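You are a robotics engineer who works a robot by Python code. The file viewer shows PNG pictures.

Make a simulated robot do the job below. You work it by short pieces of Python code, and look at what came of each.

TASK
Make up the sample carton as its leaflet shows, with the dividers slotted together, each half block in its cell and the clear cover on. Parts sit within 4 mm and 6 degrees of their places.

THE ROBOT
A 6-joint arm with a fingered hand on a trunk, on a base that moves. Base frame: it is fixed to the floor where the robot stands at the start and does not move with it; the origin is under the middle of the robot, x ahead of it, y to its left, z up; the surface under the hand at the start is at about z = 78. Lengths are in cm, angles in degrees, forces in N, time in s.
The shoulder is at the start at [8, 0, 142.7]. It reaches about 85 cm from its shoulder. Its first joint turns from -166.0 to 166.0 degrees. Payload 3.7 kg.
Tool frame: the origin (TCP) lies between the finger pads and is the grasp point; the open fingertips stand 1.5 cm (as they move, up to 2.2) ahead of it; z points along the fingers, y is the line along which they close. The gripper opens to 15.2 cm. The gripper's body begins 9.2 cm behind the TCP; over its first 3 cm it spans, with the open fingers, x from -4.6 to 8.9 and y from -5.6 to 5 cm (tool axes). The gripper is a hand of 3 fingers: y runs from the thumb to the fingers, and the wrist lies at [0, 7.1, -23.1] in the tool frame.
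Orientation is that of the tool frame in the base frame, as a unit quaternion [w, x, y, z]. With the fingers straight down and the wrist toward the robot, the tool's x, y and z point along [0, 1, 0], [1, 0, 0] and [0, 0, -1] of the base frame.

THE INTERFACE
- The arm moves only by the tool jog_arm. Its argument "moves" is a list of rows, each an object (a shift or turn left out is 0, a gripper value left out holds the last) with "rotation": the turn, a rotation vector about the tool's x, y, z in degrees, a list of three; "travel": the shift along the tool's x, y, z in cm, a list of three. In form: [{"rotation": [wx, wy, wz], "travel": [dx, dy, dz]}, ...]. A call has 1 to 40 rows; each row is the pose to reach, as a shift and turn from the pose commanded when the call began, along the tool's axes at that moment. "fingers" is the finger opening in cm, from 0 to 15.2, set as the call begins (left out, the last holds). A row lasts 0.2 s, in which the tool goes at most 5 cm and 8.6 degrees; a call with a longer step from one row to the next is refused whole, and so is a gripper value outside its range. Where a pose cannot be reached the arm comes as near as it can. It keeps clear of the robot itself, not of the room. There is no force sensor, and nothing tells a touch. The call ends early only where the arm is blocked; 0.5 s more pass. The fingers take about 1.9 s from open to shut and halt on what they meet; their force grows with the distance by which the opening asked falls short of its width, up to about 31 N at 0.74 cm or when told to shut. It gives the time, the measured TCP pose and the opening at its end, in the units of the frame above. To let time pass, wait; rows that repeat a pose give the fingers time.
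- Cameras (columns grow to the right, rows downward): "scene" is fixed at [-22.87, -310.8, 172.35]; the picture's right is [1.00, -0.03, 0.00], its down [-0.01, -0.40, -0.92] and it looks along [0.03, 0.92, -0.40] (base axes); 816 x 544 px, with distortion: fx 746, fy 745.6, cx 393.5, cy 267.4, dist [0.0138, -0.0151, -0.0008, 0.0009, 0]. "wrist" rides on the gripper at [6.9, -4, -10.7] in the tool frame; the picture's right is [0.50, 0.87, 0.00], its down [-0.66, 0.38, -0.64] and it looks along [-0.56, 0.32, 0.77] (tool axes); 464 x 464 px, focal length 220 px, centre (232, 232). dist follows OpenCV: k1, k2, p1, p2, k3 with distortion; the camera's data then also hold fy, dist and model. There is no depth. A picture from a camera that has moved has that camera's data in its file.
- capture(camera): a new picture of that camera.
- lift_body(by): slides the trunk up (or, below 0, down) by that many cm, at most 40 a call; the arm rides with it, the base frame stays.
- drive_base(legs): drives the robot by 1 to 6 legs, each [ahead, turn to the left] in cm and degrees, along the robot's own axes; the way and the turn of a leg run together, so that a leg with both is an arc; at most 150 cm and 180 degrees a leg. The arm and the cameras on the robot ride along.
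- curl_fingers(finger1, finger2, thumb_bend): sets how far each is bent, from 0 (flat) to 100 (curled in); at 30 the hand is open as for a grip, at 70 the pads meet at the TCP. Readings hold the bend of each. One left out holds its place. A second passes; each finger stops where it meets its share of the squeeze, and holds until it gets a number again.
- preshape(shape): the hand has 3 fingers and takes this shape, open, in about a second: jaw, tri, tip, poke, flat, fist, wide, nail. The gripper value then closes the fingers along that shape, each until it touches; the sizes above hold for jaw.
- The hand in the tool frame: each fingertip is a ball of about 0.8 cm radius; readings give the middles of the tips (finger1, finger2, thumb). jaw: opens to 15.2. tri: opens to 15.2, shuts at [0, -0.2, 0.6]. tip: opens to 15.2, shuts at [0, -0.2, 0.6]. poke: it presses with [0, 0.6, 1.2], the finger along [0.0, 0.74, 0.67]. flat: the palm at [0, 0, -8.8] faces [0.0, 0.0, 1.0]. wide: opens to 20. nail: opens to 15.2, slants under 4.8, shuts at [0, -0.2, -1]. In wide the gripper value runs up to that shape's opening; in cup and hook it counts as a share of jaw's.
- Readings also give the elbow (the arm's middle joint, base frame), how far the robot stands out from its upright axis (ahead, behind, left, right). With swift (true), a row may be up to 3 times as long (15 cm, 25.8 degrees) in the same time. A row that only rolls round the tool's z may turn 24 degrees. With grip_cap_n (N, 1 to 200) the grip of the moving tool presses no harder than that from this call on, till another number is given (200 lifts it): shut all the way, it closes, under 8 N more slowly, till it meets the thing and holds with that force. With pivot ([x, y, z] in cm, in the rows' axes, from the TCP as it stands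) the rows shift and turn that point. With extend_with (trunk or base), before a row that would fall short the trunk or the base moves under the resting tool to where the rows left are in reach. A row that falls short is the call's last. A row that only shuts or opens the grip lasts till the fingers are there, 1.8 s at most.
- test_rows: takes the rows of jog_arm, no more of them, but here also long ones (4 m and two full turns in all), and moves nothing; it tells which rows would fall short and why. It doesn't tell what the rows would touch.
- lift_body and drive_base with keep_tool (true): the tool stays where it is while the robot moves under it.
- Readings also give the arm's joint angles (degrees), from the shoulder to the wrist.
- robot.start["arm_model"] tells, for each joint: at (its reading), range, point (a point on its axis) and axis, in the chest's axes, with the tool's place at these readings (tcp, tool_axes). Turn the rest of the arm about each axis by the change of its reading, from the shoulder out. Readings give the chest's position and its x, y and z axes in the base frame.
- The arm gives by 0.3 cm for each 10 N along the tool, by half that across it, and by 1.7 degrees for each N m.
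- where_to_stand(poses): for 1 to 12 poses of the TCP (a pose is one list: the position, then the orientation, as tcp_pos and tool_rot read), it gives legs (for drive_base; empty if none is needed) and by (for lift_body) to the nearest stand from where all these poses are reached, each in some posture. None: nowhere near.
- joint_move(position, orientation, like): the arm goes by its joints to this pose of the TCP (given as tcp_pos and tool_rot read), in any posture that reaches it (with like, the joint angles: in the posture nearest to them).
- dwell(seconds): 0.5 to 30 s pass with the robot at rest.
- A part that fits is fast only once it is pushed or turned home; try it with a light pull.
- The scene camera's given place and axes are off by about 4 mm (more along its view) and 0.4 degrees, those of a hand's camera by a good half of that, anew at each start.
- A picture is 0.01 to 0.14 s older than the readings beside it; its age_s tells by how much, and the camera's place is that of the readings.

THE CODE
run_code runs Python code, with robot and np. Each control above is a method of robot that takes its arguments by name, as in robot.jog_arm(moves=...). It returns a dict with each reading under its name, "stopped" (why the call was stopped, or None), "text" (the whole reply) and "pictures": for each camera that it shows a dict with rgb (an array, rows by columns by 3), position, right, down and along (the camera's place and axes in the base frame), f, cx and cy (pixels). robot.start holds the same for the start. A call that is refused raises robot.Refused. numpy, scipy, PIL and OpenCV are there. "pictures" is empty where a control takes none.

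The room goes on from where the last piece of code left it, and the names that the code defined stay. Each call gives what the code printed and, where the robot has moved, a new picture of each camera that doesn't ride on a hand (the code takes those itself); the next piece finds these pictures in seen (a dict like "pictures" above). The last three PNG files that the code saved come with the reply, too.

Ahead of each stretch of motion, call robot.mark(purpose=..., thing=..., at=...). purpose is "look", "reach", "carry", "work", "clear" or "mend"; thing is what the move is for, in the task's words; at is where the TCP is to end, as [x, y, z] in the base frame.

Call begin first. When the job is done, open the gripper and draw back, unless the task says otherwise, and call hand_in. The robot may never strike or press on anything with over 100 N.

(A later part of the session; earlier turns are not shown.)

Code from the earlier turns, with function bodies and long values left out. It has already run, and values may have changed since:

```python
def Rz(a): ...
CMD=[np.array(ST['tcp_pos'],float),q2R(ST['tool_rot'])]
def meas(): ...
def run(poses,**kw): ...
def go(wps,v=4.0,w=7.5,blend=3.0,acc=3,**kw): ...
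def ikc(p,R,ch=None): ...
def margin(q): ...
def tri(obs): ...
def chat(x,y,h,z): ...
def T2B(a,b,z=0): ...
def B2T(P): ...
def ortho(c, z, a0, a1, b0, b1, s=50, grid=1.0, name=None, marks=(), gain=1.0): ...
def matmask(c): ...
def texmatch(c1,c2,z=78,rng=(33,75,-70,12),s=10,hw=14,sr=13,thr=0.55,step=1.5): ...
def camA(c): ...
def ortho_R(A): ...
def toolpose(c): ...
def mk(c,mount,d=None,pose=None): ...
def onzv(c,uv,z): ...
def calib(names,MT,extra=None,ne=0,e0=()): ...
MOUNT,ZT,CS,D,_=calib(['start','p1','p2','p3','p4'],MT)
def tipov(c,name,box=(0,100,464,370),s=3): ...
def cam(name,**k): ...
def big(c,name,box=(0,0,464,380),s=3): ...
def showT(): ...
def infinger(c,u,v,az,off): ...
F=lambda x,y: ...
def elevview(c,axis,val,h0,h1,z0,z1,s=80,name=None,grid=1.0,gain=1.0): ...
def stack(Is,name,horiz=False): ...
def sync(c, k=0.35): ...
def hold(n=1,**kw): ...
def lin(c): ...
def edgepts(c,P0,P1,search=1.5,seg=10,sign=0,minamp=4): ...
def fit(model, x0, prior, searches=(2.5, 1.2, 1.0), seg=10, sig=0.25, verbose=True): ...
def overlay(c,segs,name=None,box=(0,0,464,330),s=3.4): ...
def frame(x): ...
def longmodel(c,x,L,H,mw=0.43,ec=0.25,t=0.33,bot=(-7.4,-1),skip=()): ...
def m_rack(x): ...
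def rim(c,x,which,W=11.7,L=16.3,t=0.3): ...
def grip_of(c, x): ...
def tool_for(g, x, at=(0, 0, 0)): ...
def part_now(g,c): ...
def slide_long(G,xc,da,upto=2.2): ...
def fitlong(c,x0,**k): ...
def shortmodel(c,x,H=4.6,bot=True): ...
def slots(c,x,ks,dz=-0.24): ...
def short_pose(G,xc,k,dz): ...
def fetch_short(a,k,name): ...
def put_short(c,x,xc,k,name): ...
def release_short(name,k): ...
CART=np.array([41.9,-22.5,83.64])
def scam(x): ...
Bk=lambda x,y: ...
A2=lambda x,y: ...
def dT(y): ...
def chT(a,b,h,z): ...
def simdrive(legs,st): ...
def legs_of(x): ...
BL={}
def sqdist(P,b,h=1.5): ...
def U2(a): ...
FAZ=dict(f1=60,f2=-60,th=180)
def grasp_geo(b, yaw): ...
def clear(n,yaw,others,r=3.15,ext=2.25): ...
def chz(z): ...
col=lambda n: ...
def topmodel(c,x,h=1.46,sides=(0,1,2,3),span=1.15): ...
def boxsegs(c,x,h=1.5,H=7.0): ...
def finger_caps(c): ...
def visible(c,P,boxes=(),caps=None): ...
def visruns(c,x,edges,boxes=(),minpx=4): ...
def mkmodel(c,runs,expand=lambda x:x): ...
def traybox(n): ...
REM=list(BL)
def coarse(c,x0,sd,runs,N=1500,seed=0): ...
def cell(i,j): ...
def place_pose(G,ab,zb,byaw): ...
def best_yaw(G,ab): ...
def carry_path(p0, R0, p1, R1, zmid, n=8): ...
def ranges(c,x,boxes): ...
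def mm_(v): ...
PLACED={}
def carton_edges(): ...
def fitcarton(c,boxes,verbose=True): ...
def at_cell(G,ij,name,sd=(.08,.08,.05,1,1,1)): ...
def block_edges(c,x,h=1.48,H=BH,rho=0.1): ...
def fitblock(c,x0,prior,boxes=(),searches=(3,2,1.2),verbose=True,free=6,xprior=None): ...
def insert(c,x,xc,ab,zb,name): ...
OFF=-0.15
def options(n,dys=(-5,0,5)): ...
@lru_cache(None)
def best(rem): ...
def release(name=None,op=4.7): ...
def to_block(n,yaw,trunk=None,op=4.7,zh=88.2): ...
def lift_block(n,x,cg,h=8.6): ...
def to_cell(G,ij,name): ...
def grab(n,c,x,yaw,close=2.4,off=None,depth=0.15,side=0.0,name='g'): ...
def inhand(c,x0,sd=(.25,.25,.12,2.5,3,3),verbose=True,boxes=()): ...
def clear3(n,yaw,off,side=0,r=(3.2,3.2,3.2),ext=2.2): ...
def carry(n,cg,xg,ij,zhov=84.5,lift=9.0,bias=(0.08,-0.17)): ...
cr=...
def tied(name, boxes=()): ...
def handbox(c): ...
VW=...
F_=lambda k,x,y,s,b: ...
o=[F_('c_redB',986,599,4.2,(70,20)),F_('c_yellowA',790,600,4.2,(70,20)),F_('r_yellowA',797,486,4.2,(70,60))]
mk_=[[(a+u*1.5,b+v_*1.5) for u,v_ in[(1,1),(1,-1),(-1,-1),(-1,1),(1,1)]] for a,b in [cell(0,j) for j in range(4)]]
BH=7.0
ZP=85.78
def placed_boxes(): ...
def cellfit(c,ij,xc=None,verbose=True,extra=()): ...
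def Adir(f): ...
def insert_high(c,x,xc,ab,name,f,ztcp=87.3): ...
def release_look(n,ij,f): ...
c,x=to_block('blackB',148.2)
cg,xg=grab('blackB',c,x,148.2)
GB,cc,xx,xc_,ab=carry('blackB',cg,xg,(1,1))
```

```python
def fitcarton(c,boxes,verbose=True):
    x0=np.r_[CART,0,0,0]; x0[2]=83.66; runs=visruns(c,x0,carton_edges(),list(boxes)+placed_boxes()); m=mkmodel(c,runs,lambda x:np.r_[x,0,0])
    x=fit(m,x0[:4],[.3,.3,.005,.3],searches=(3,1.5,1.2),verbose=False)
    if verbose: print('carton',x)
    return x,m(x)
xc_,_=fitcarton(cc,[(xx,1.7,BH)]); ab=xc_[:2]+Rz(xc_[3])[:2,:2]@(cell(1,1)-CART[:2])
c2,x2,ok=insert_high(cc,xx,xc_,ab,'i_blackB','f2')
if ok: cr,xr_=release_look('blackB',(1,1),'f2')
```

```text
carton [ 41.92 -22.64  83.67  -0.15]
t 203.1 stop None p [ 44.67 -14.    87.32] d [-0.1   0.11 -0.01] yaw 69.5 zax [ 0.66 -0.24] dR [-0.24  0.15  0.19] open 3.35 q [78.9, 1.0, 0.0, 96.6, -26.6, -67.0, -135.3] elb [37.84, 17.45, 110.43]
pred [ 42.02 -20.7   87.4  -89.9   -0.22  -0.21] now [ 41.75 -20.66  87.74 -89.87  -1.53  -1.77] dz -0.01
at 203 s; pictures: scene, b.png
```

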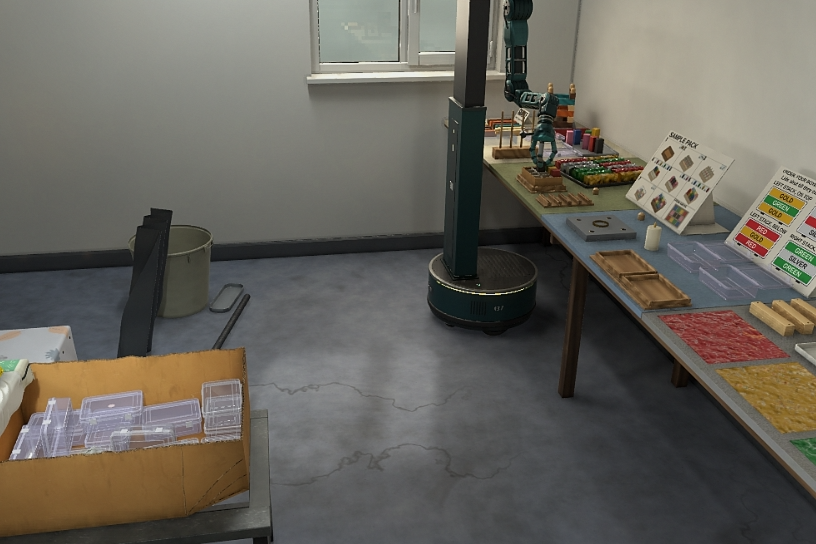

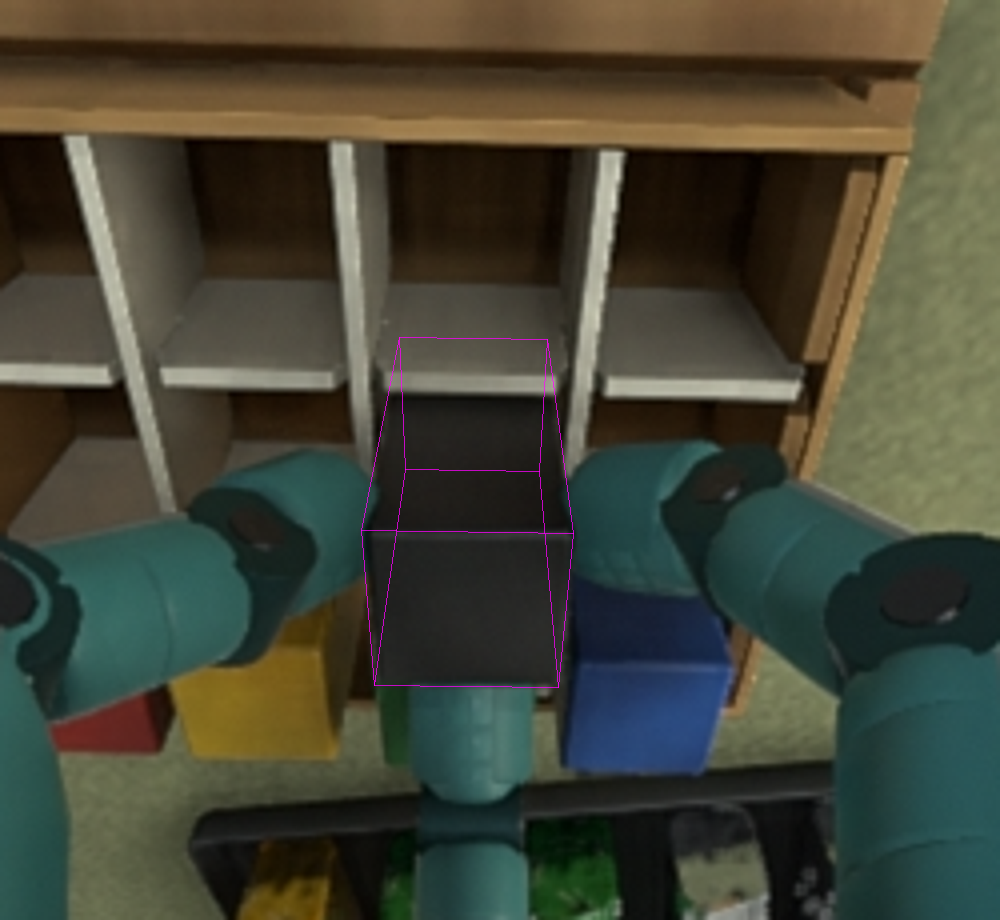

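```python
def insert_high(c,x,xc,ab,name,f,ztcp=87.3):
    G=grip_of(c,x); sync(c,1); byaw=90*round(x[3]/90)+xc[3]; dz=xc[2]-83.64
    zb=80+ztcp-place_pose(G,ab,80,byaw)[0][2]; A=Adir(f)
    go([place_pose(G,ab,83.9+dz,byaw),place_pose(G,ab,82.9+dz,byaw),place_pose(G,ab+0.08*A,zb+dz,byaw)],v=1.0,w=3,blend=0.25)
    c2=cam(name); xp=part_now(G,c2); e=meas()[0][2]-CMD[0][2]
    x2,segs=fitblock(c2,xp,[.15,.15,.003,1,.3,.3],placed_boxes()+[(np.r_[CART[:2],83.5,0,0,0],np.array([5.85,8.15]),5.0)],searches=(2.5,1.5),verbose=False)
    found=np.mean([len(edgepts(c2,a,b,1.2,100,0))>0 for _,a,b,_ in segs])
    overlay(c2,boxsegs(c2,xp),'b.png',box=(110,70,360,300),s=4)
    print('pred',xp,'now',x2,'dz %.2f found %.1f'%(e,found))
    return c2,x2,(abs(e)<0.35 and np.abs(x2[:2]-xp[:2]).max()<0.15 and found>0.6)
cr,xr_=release_look('blackB',(1,1),'f2')
for ij in PLACED: cellfit(cr,ij)
```

```text
t 205.3 stop None p [ 44.85 -13.92  88.84] d [-0.07  0.17  0.01] yaw 69.6 zax [ 0.77 -0.25] dR [-0.26  0.03  0.3 ] open 4.75 q [78.6, 1.1, 0.0, 99.5, -26.2, -69.9, -136.5] elb [37.84, 17.45, 110.43]
carton [ 41.87 -22.59  83.66  -0.03]
(1, 1) off [-0.21 -0.01  0.05] yaw 0.7 score -0.679 nseg 6
carton [ 41.87 -22.59  83.66  -0.03]
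(0, 1) off [ 0.24 -0.23  0.01] yaw -1.5 score -0.673 nseg 6
carton [ 41.87 -22.59  83.66  -0.03]
(0, 3) off [-0.2   0.01  0.  ] yaw -0.0 score -0.608 nseg 3
carton [ 41.87 -22.59  83.66  -0.03]
(0, 0) off [ 0.07 -0.36  0.01] yaw -2.6 score -0.669 nseg 6
carton [ 41.87 -22.59  83.66  -0.03]
(0, 2) off [-0.1  -0.31 -0.02] yaw -2.1 score -0.602 nseg 6
carton [ 41.87 -22.59  83.66  -0.03]
(1, 1) off [-0.21 -0.01  0.05] yaw 0.7 score -0.679 nseg 6
at 205 s; pictures: scene, a.png
```

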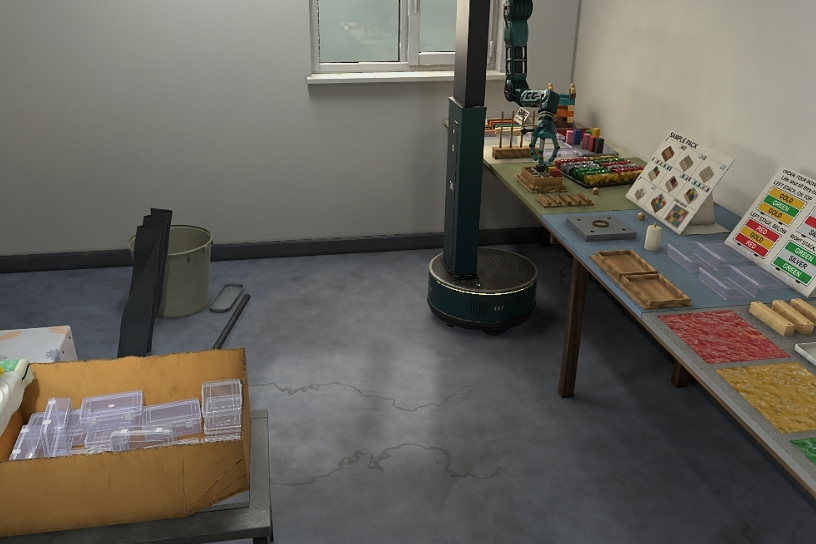

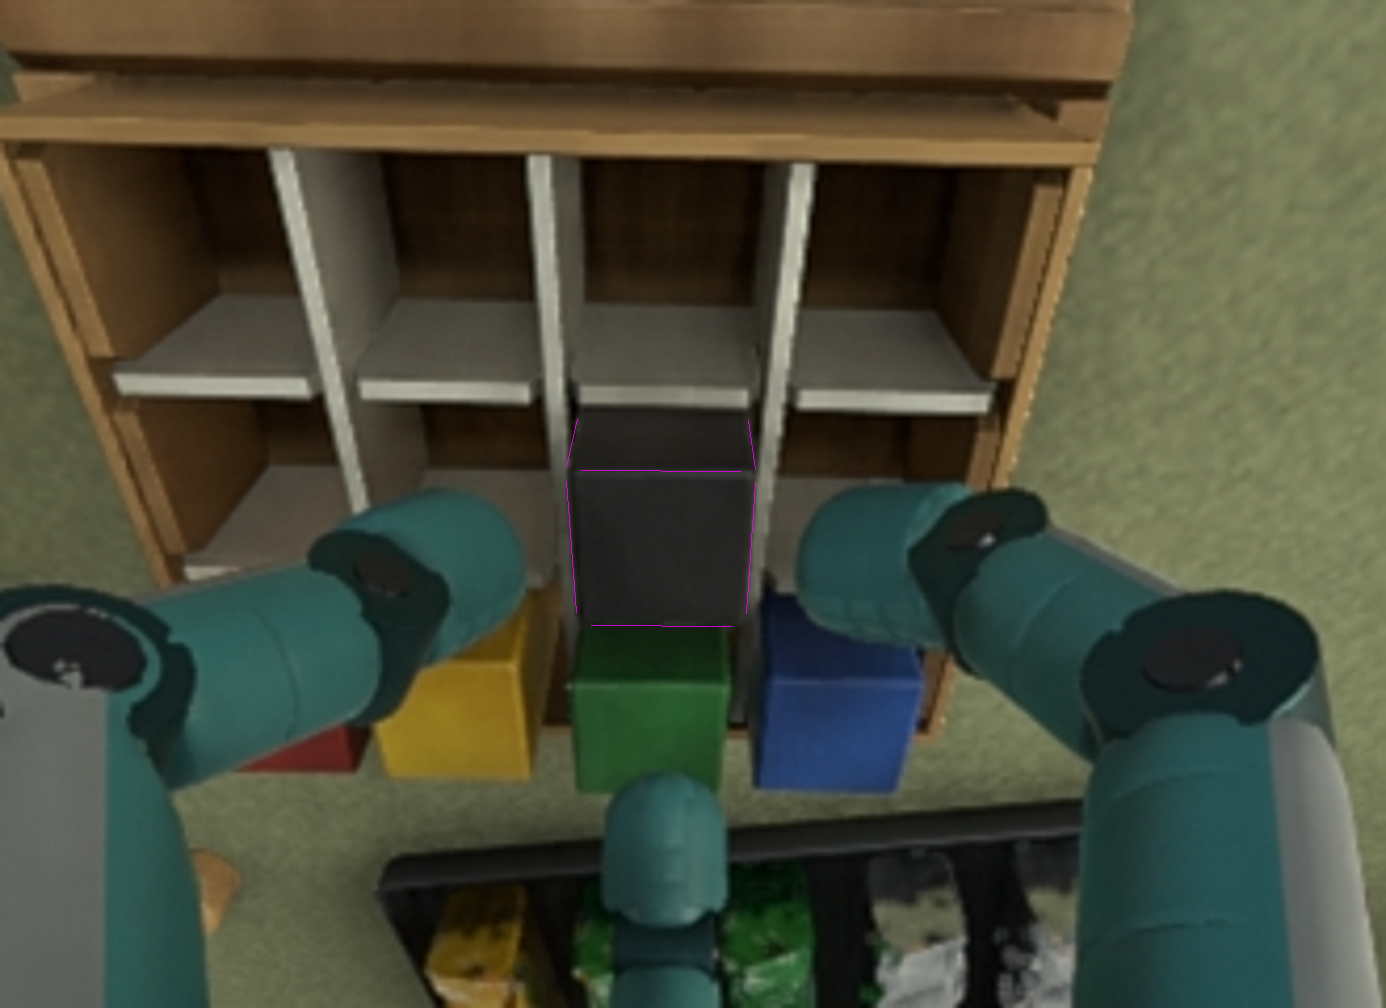

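```python
import inspect
sync(cr,0.5)
n='pinkA'; yaw=175.4
print(clear3(n,yaw,OFF), OFF)
c,x=to_block(n,yaw)
```

```text
{'f1': ('redA', 1.11, 'own', 1.0), 'f2': ('pinkB', 1.94, 'own', 0.42), 'th': ('redA', 1.52, 'own', 0.42)} -0.15
n 18 min margin 19.1 at 15 dmax 51.2 end [ -19.   16.    0.   79.  -18.  -59. -151.]
t 209.3 stop None p [77.79 40.43 88.17] d [ 0.08  0.14 -0.03] yaw -176.0 zax [-0.24 -0.09] dR [-0.09  0.24 -0.03] open 4.68 q [-19.3, 16.0, 0.0, 78.8, -18.0, -59.0, -151.3] elb [47.72, 27.22, 112.63]
block [ 82.9   28.35  85.23 -32.87] was [ 82.95  28.34 -34.55] tcp [82.95 28.23 88.2 ]
at 209 s; pictures: scene, b.png
```

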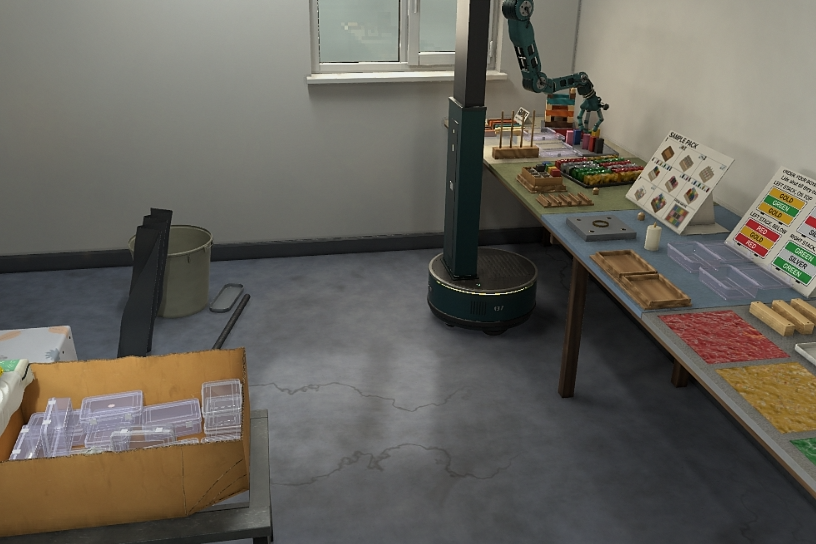

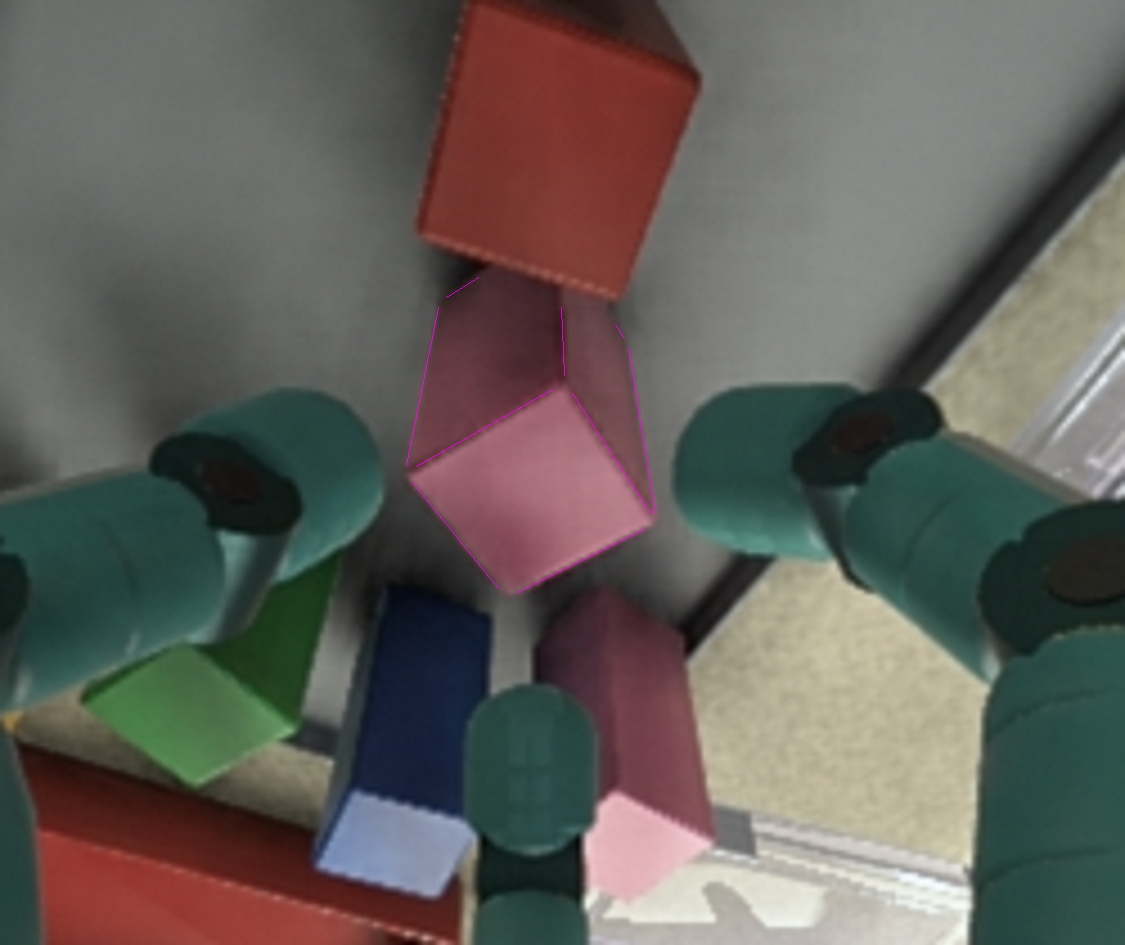

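```python
cg,xg=grab(n,c,x,yaw)
```

```text
n 5 min margin 20.4 at 1 dmax 53.2 end [ -19.   16.    0.   72.  -19.  -51. -150.]
t 210.5 stop None p [77.53 40.4  85.1 ] d [-0.13  0.11 -0.  ] yaw -175.1 zax [ 0.25 -0.07] dR [-0.07 -0.25 -0.23] open 4.68 q [-19.4, 16.0, 0.0, 71.7, -19.3, -51.7, -149.5] elb [47.72, 27.22, 112.63]
t 212.0 stop None p [77.51 40.39 85.11] d [-0.15  0.1   0.01] yaw -175.1 zax [ 0.25 -0.07] dR [-0.07 -0.25 -0.23] open 3.5 q [-19.4, 15.9, 0.0, 71.8, -19.3, -51.7, -149.5] elb [47.72, 27.22, 112.63]
T meas [82.68 28.35 85.11] cmd [82.81 28.22 85.1 ] tips [[81.6, 26.84, 84.73], [81.63, 30.44, 84.54], [85.24, 28.16, 84.54]] bend [65.0, 62.0, 60.0]
[[1.57, 0.98, 0.38], [-2.02, 1.18, 0.56], [0.02, -2.57, 0.58]]
score -0.681 -0.675 block [ 83.06  28.74  85.22 -33.77  -0.63  -2.92]
at 212 s; pictures: scene, a.png
```

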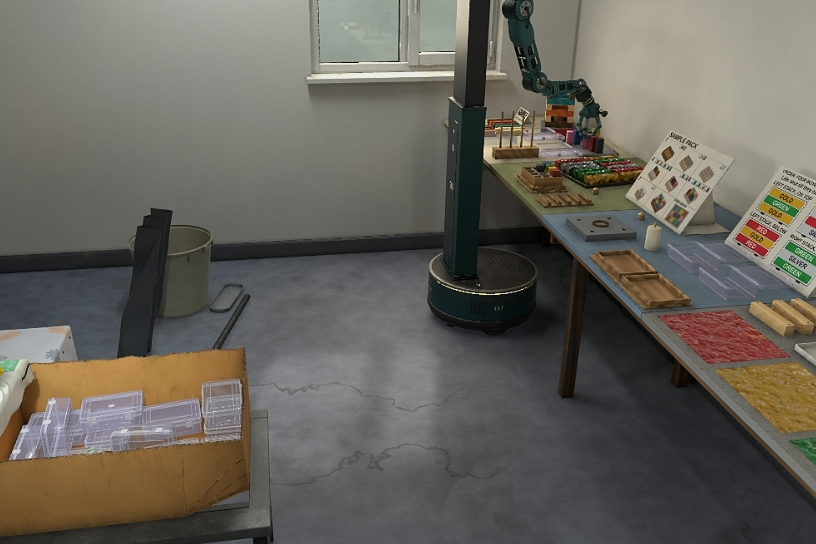

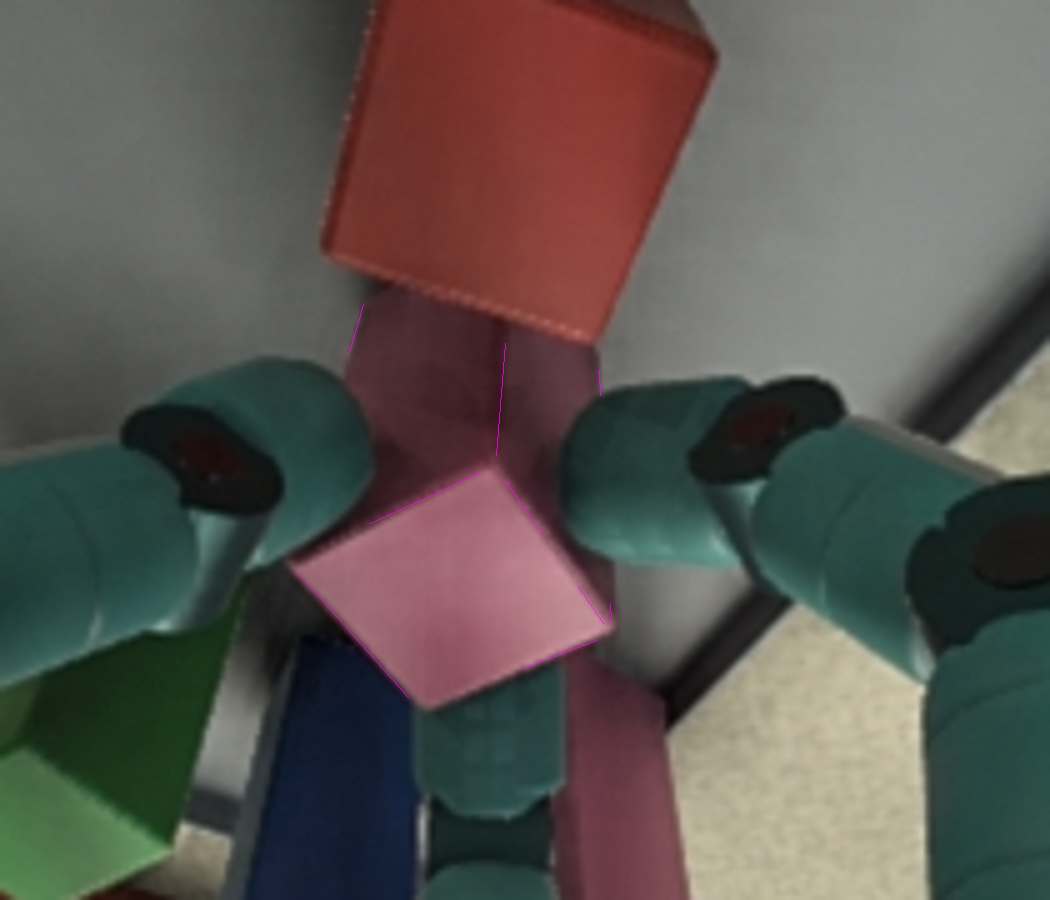

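```python
ij=(1,0)
GB,cc,xx,xc_,ab=carry(n,cg,xg,ij)
```

```text
n 24 min margin 16.8 at 3 dmax 52.5 end [  73.   -1.    0.  108.  -39.  -92. -108.]
t 217.3 stop None p [ 44.05 -10.02  91.32] d [ 0.12 -0.07 -0.05] yaw 39.1 zax [ 0.71 -2.5 ] dR [0.26 0.15 0.32] open 3.48 q [72.9, -1.4, 0.0, 107.4, -39.3, -92.2, -108.4] elb [37.93, 18.99, 110.41]
[[1.57, 0.91, 0.33], [-2.12, 1.12, 0.6], [-0.01, -2.32, 0.46]]
score -0.685 -0.684 block [  42.12  -17.03   91.47 -177.55   -1.37    0.11]
carton [ 41.94 -22.66  83.66  -0.07]
pred [  42.09  -17.07   91.42 -179.73   -0.09   -0.22] bottom off [ 0.01 -0.09  0.81]
at 217 s; pictures: scene, a.png
```

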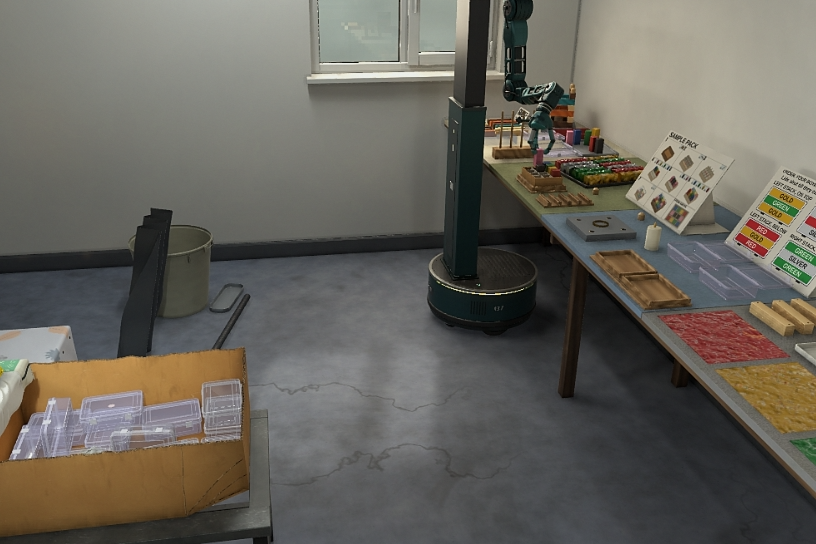

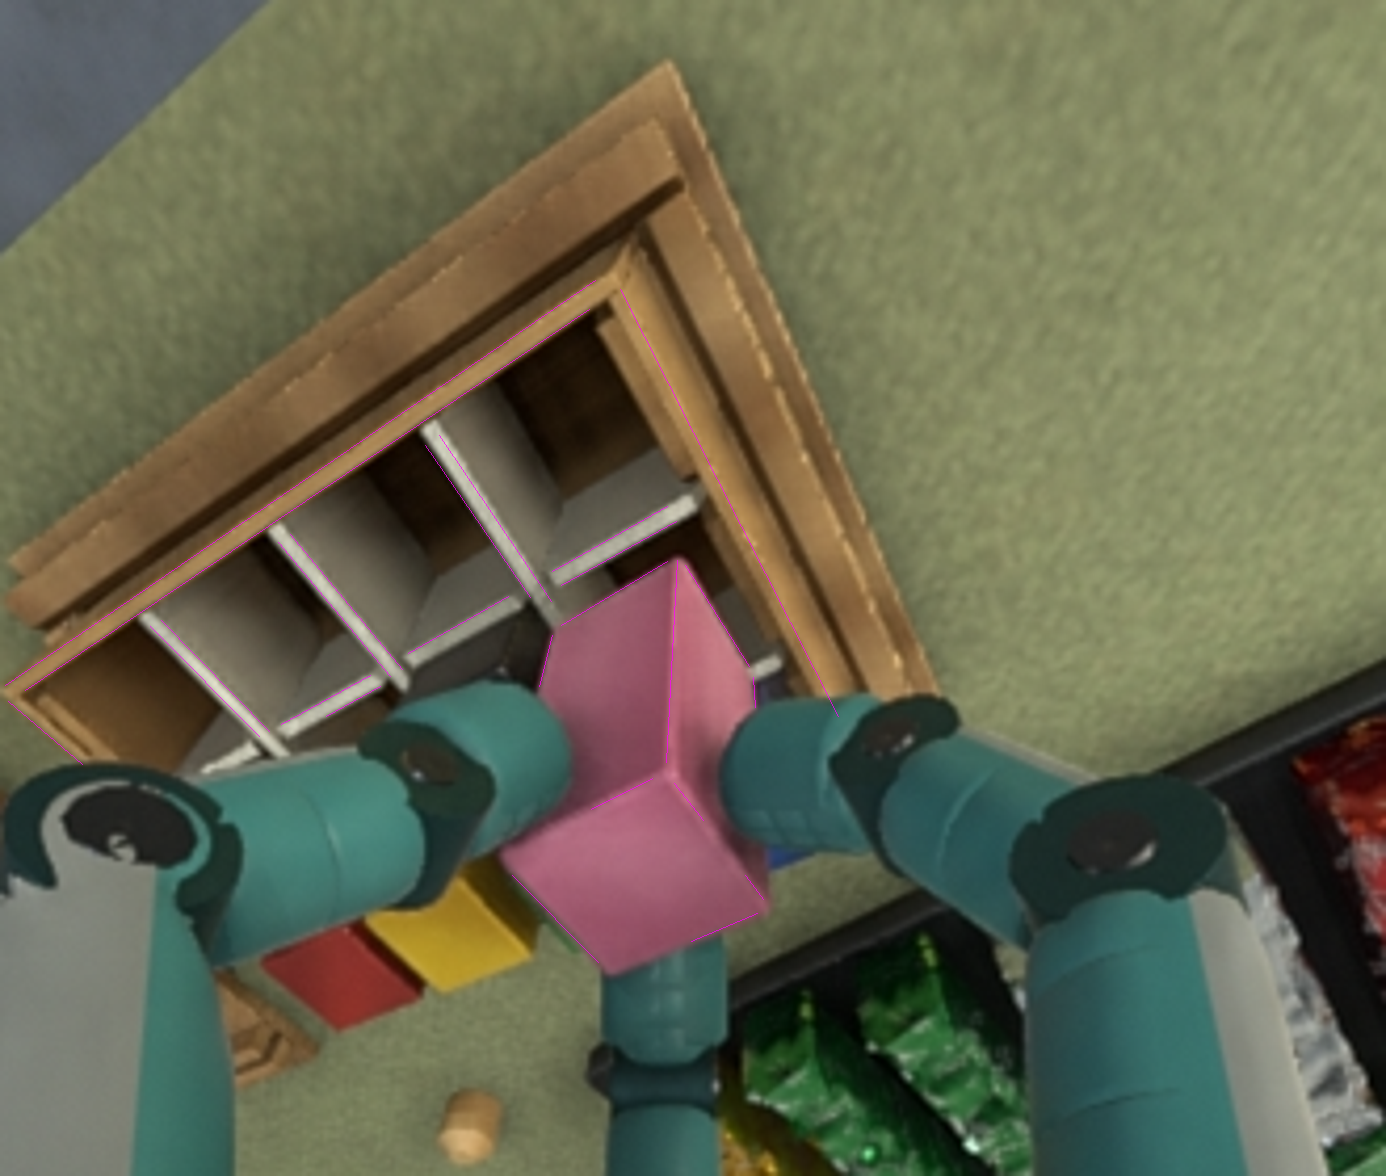

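```python
c2,x2,ok=insert_high(cc,xx,xc_,ab,'i_'+n,'f1')
print(ok)
if ok: cr,xr_=release_look(n,ij,'f1')
```

```text
t 219.2 stop None p [43.9  -9.78 87.35] d [0.02 0.12 0.03] yaw 36.5 zax [ 1.99 -2.16] dR [ 0.11 -0.02  0.04] open 3.49 q [73.9, -1.8, 0.0, 99.6, -38.3, -86.6, -101.9] elb [37.7, 19.34, 110.37]
pred [ 41.96 -16.81  87.5  180.     0.01  -0.11] now [ 42.04 -16.86  87.5  180.62   0.06  -0.02] dz 0.03 found 0.7
True
t 221.5 stop None p [43.81 -9.57 88.9 ] d [-0.05  0.19  0.08] yaw 36.5 zax [ 1.84 -2.21] dR [0.06 0.13 0.04] open 4.79 q [73.8, -2.0, 0.0, 103.1, -38.3, -89.2, -103.8] elb [37.33, 19.17, 110.44]
carton [ 41.93 -22.62  83.66  -0.05]
(1, 0) off [ 0.23 -0.24  0.03] yaw -0.8 score -0.624 nseg 6
at 222 s; pictures: scene, b.png, a.png
```

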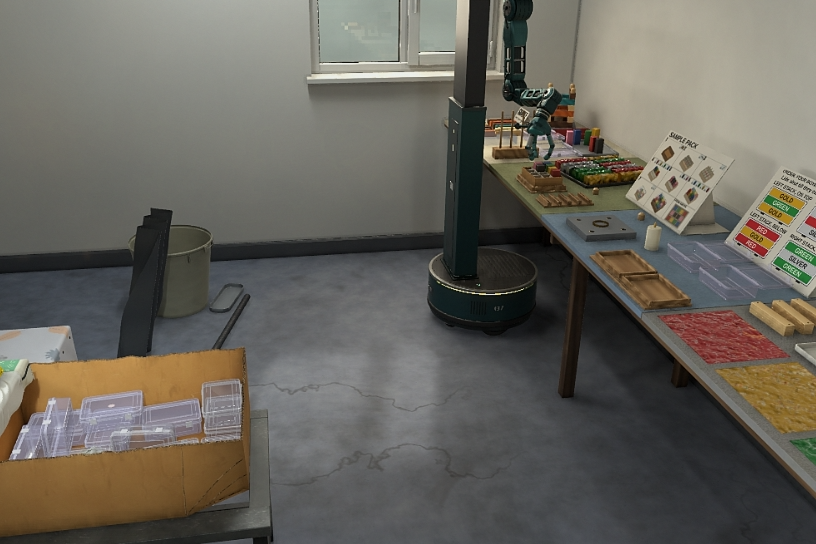

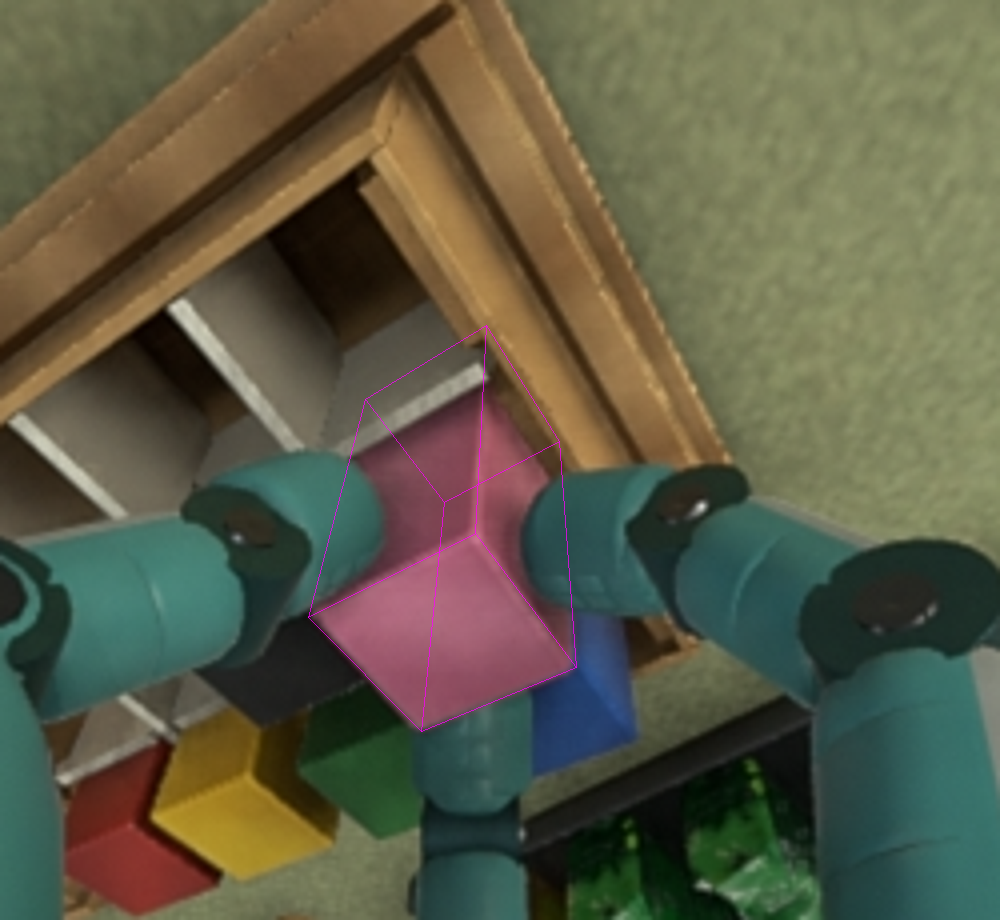

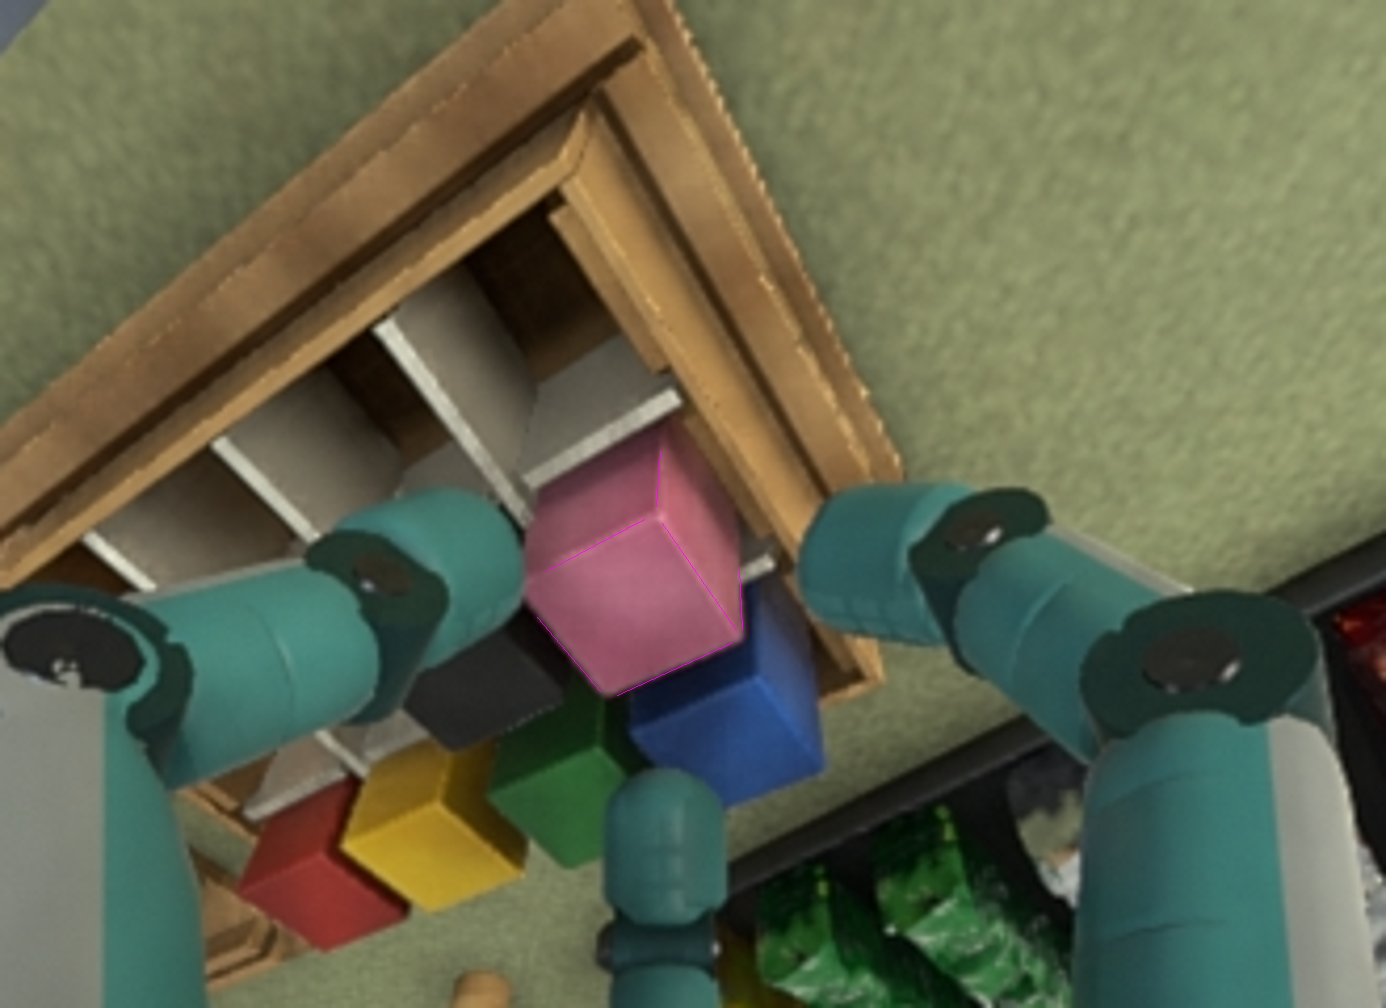

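```python
def insert_high(c,x,xc,ab,name,f,ztcp=87.3,pre=0.15):
    G=grip_of(c,x); sync(c,1); byaw=90*round(x[3]/90)+xc[3]; dz=xc[2]-83.64
    zb=80+ztcp-place_pose(G,ab,80,byaw)[0][2]; A=Adir(f)
    go([place_pose(G,ab,83.9+dz,byaw),place_pose(G,ab,82.9+dz,byaw),place_pose(G,ab+pre*A,zb+dz,byaw)],v=1.0,w=3,blend=0.25)
    c2=cam(name); xp=part_now(G,c2); e=meas()[0][2]-CMD[0][2]
    x2,segs=fitblock(c2,xp,[.15,.15,.003,1,.3,.3],placed_boxes()+[(np.r_[CART[:2],83.5,0,0,0],np.array([5.85,8.15]),5.0)],searches=(2.5,1.5),verbose=False)
    found=np.mean([len(edgepts(c2,a,b,1.2,100,0))>0 for _,a,b,_ in segs])
    overlay(c2,boxsegs(c2,xp),'b.png',box=(110,70,360,300),s=4)
    print('pred',xp,'now',x2,'dz %.2f found %.1f'%(e,found),'off',x2[:2]-ab)
    return c2,x2,(abs(e)<0.35 and np.abs(x2[:2]-xp[:2]).max()<0.15 and found>0.6)
def release_look(n,ij,f,corr=(0,0)):
    robot.mark(purpose='clear',thing='half block',at=list(CMD[0]+[0,0,2]))
    p,R=CMD; A=T2B(*Adir(f)); k=T2B(*corr)
    run([(p+[0,0,h]+s*A+k,R) for h,s in ((0,.12),(0.03,.2),(0.2,.22),(0.7,.22),(1.5,.22))],fingers=4.7)
    PLACED[ij]=n; REM.remove(n)
    c=cam('r_'+n); x,segs=cellfit(c,ij); overlay(c,segs,'a.png',box=(70,60,400,300),s=4.2); return c,x
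for y in (110,113,115,118,120):
    for off in (-0.15,0.2,0.4):
        print(y,off,clear3('blackA',y,off))
for y in (85,89.8,95,145,150,155):
    print(y,grasp_geo(BL['blackA'],y)[0],clear3('blackA',y,-0.15))
```

```text
110 -0.15 {'f1': ('redA', 1.01, 'own', 0.95), 'f2': ('redA', 0.15, 'own', 0.21), 'th': ('redA', 4.61, 'own', 0.63)}
110 0.2 {'f1': ('redA', 0.91, 'own', 0.61), 'f2': ('redA', 0.5, 'own', 0.34), 'th': ('redA', 4.71, 'own', 0.69)}
110 0.4 {'f1': ('redA', 0.88, 'own', 0.41), 'f2': ('redA', 0.7, 'own', 0.45), 'th': ('redA', 4.77, 'own', 0.72)}
113 -0.15 {'f1': ('redA', 1.17, 'own', 0.98), 'f2': ('redA', 0.0, 'own', 0.26), 'th': ('redA', 4.57, 'own', 0.57)}
113 0.2 {'f1': ('redA', 1.06, 'own', 0.63), 'f2': ('redA', 0.35, 'own', 0.36), 'th': ('redA', 4.66, 'own', 0.61)}
113 0.4 {'f1': ('redA', 1.03, 'own', 0.43), 'f2': ('redA', 0.55, 'own', 0.45), 'th': ('redA', 4.71, 'own', 0.65)}
115 -0.15 {'f1': ('redA', 1.28, 'own', 0.99), 'f2': ('redA', -0.1, 'own', 0.3), 'th': ('redA', 4.55, 'own', 0.53)}
115 0.2 {'f1': ('redA', 1.16, 'own', 0.64), 'f2': ('redA', 0.25, 'own', 0.38), 'th': ('redA', 4.62, 'own', 0.56)}
115 0.4 {'f1': ('redA', 1.12, 'own', 0.44), 'f2': ('redA', 0.45, 'own', 0.46), 'th': ('redA', 4.67, 'own', 0.6)}
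118 -0.15 {'f1': ('redA', 1.44, 'own', 1.0), 'f2': ('redA', -0.24, 'own', 0.38), 'th': ('redA', 4.5, 'own', 0.46)}
118 0.2 {'f1': ('redA', 1.32, 'own', 0.65), 'f2': ('redA', 0.11, 'own', 0.42), 'th': ('redA', 4.56, 'own', 0.49)}
118 0.4 {'f1': ('redA', 1.27, 'own', 0.45), 'f2': ('redA', 0.31, 'own', 0.49), 'th': ('redA', 4.6, 'own', 0.54)}
120 -0.15 {'f1': ('redA', 1.54, 'own', 1.0), 'f2': ('redA', -0.33, 'own', 0.43), 'th': ('redA', 4.46, 'own', 0.42)}
120 0.2 {'f1': ('redA', 1.42, 'own', 0.65), 'f2': ('redA', 0.02, 'own', 0.46), 'th': ('redA', 4.52, 'own', 0.45)}
120 0.4 {'f1': ('redA', 1.36, 'own', 0.45), 'f2': ('redA', 0.22, 'own', 0.52), 'th': ('redA', 4.56, 'own', 0.51)}
85 th {'f1': ('redA', -0.28, 'own', 0.3), 'f2': ('redA', 1.57, 'own', 0.53), 'th': ('redA', 4.82, 'own', 0.99)}
89.8 th {'f1': ('redA', -0.02, 'own', 0.42), 'f2': ('redA', 1.35, 'own', 0.42), 'th': ('redA', 4.87, 'own', 1.0)}
95 th {'f1': ('redA', 0.26, 'own', 0.54), 'f2': ('redA', 1.1, 'own', 0.29), 'th': ('redA', 4.89, 'own', 0.99)}
145 f2 {'f1': ('redA', 2.56, 'own', 0.53), 'f2': ('redA', -1.41, 'own', 0.99), 'th': ('redA', 3.72, 'own', 0.3)}
150 f2 {'f1': ('redA', 2.78, 'own', 0.42), 'f2': ('redA', -1.7, 'own', 1.0), 'th': ('redA', 3.57, 'own', 0.43)}
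155 f2 {'f1': ('redA', 3.0, 'own', 0.29), 'f2': ('redA', -1.99, 'own', 0.99), 'th': ('redA', 3.4, 'own', 0.54)}
at 222 s; pictures: none, as the robot has not moved
```

```python
for zt in (144.5,143,142,140):
    print(zt,[ (y,z,round(margin(ikc(T2B(*BL['blackA'][:2],z),dT(y),chz(zt))[0]),1), round(ikc(T2B(*BL['blackA'][:2],z),dT(y),chz(zt))[1],1)) for y in (90,95) for z in (85.1,94)])
for ij in [(1,2),(2,2)]:
  for zt in (147.6,144.5,142):
    for y in (0,5,90):
        print(ij,zt,y,[(None if ikc(T2B(*cell(*ij),z),dT(y),chz(zt))[0] is None else ikc(T2B(*cell(*ij),z),dT(y),chz(zt))[0].round(), round(margin(ikc(T2B(*cell(*ij),z),dT(y),chz(zt))[0]),1)) for z in (87.3,91.5)])
```

```text
144.5 [(90, 85.1, np.float64(27.6), np.float64(60.1)), (90, 94, np.float64(11.8), np.float64(55.2)), (95, 85.1, np.float64(33.1), np.float64(59.6)), (95, 94, np.float64(14.1), np.float64(54.7))]
143 [(90, 85.1, np.float64(27.3), np.float64(59.2)), (90, 94, np.float64(9.3), np.float64(54.5)), (95, 85.1, np.float64(28.8), np.float64(58.7)), (95, 94, np.float64(11.6), np.float64(53.9))]
142 [(90, 85.1, np.float64(24.6), np.float64(58.6)), (90, 94, np.float64(7.7), np.float64(54.0)), (95, 85.1, np.float64(26.4), np.float64(58.2)), (95, 94, np.float64(10.1), np.float64(53.5))]
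140 [(90, 85.1, np.float64(20.0), np.float64(57.5)), (90, 94, np.float64(4.7), np.float64(53.1)), (95, 85.1, np.float64(22.1), np.float64(57.0)), (95, 94, np.float64(7.1), np.float64(52.6))]
(1, 2) 147.6 0 [(array([ 77.,  21.,   0.,  61., -39., -93., -75.]), np.float64(21.8)), (array([  77.,   20.,    0.,   73.,  -40., -101.,  -81.]), np.float64(13.9))]
(1, 2) 147.6 5 [(array([ 77.,  20.,   0.,  63., -39., -91., -79.]), np.float64(24.2)), (array([ 77.,  19.,   0.,  75., -40., -98., -85.]), np.float64(16.5))]
(1, 2) 147.6 90 [(array([  86.,    6.,    0.,   84.,   -4.,  -50., -174.]), np.float64(-1.7)), (array([  86.,    5.,    0.,   93.,   -4.,  -59., -174.]), np.float64(-2.5))]
(1, 2) 144.5 0 [(array([ 77.,  20.,   0.,  70., -39., -99., -80.]), np.float64(15.9)), (array([  77.,   20.,    0.,   80.,  -41., -106.,  -86.]), np.float64(8.7))]
(1, 2) 144.5 5 [(array([ 77.,  19.,   0.,  72., -40., -97., -84.]), np.float64(18.5)), (array([  77.,   19.,    0.,   82.,  -41., -104.,  -90.]), np.float64(11.4))]
(1, 2) 144.5 90 [(array([  86.,    5.,    0.,   91.,   -4.,  -57., -174.]), np.float64(-2.3)), (array([  86.,    6.,    0.,  100.,   -3.,  -66., -175.]), np.float64(-2.9))]
(1, 2) 142 0 [(array([  77.,   20.,    0.,   76.,  -40., -103.,  -83.]), np.float64(11.5)), (array([  77.,   20.,    0.,   85.,  -42., -110.,  -89.]), np.float64(4.8))]
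(1, 2) 142 5 [(array([  77.,   19.,    0.,   78.,  -40., -101.,  -87.]), np.float64(14.2)), (array([  77.,   19.,    0.,   86.,  -42., -108.,  -93.]), np.float64(7.4))]
(1, 2) 142 90 [(array([  86.,    6.,    0.,   96.,   -3.,  -62., -175.]), np.float64(-2.7)), (array([  86.,    7.,    0.,  104.,   -3.,  -71., -175.]), np.float64(-3.3))]
(2, 2) 147.6 0 [(array([ 82.,  20.,   0.,  64., -39., -91., -79.]), np.float64(24.4)), (array([ 82.,  19.,   0.,  75., -40., -98., -86.]), np.float64(16.7))]
(2, 2) 147.6 5 [(array([ 82.,  19.,   0.,  66., -40., -88., -84.]), np.float64(26.9)), (array([ 82.,  17.,   0.,  77., -40., -96., -90.]), np.float64(19.4))]
(2, 2) 147.6 90 [(array([ 92.,   6.,   0.,  84.,   1., -50., 178.]), np.float64(-5.7)), (array([ 92.,   5.,   0.,  94.,   1., -59., 178.]), np.float64(-5.9))]
(2, 2) 144.5 0 [(array([ 82.,  19.,   0.,  72., -40., -96., -84.]), np.float64(18.6)), (array([  82.,   19.,    0.,   82.,  -41., -103.,  -90.]), np.float64(11.5))]
(2, 2) 144.5 5 [(array([ 82.,  18.,   0.,  74., -40., -94., -88.]), np.float64(21.3)), (array([  82.,   17.,    0.,   84.,  -41., -101.,  -94.]), np.float64(14.2))]
(2, 2) 144.5 90 [(array([ 92.,   5.,   0.,  91.,   1., -57., 178.]), np.float64(-5.9)), (array([ 92.,   6.,   0., 100.,   1., -66., 178.]), np.float64(-6.1))]
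(2, 2) 142 0 [(array([  82.,   18.,    0.,   78.,  -40., -101.,  -88.]), np.float64(14.3)), (array([  82.,   19.,    0.,   87.,  -42., -107.,  -94.]), np.float64(7.6))]
(2, 2) 142 5 [(array([ 82.,  17.,   0.,  80., -40., -98., -92.]), np.float64(17.0)), (array([  82.,   18.,    0.,   88.,  -42., -105.,  -98.]), np.float64(10.3))]
(2, 2) 142 90 [(array([ 92.,   5.,   0.,  97.,   1., -62., 178.]), np.float64(-6.0)), (array([ 92.,   7.,   0., 104.,   1., -71., 178.]), np.float64(-6.2))]
at 222 s; pictures: none, as the robot has not moved
```

```python
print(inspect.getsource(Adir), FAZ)
n='blackA'; yaw=92.5
print(clear3(n,yaw,-0.45))
sync(cr,0.5)
c,x=to_block(n,yaw)
```

```text
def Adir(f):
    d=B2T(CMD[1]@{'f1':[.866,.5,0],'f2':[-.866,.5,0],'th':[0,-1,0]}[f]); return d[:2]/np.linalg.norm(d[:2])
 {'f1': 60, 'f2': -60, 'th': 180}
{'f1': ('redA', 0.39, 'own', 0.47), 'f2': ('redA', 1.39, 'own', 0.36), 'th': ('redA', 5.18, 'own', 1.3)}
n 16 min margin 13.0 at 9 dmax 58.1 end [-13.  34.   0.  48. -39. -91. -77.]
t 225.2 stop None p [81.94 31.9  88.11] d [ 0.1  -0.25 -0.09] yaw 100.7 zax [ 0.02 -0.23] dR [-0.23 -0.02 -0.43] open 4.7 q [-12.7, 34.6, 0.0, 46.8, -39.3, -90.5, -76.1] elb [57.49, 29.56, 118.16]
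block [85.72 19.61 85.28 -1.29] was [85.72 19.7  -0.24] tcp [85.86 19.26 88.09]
at 225 s; pictures: scene, b.png
```

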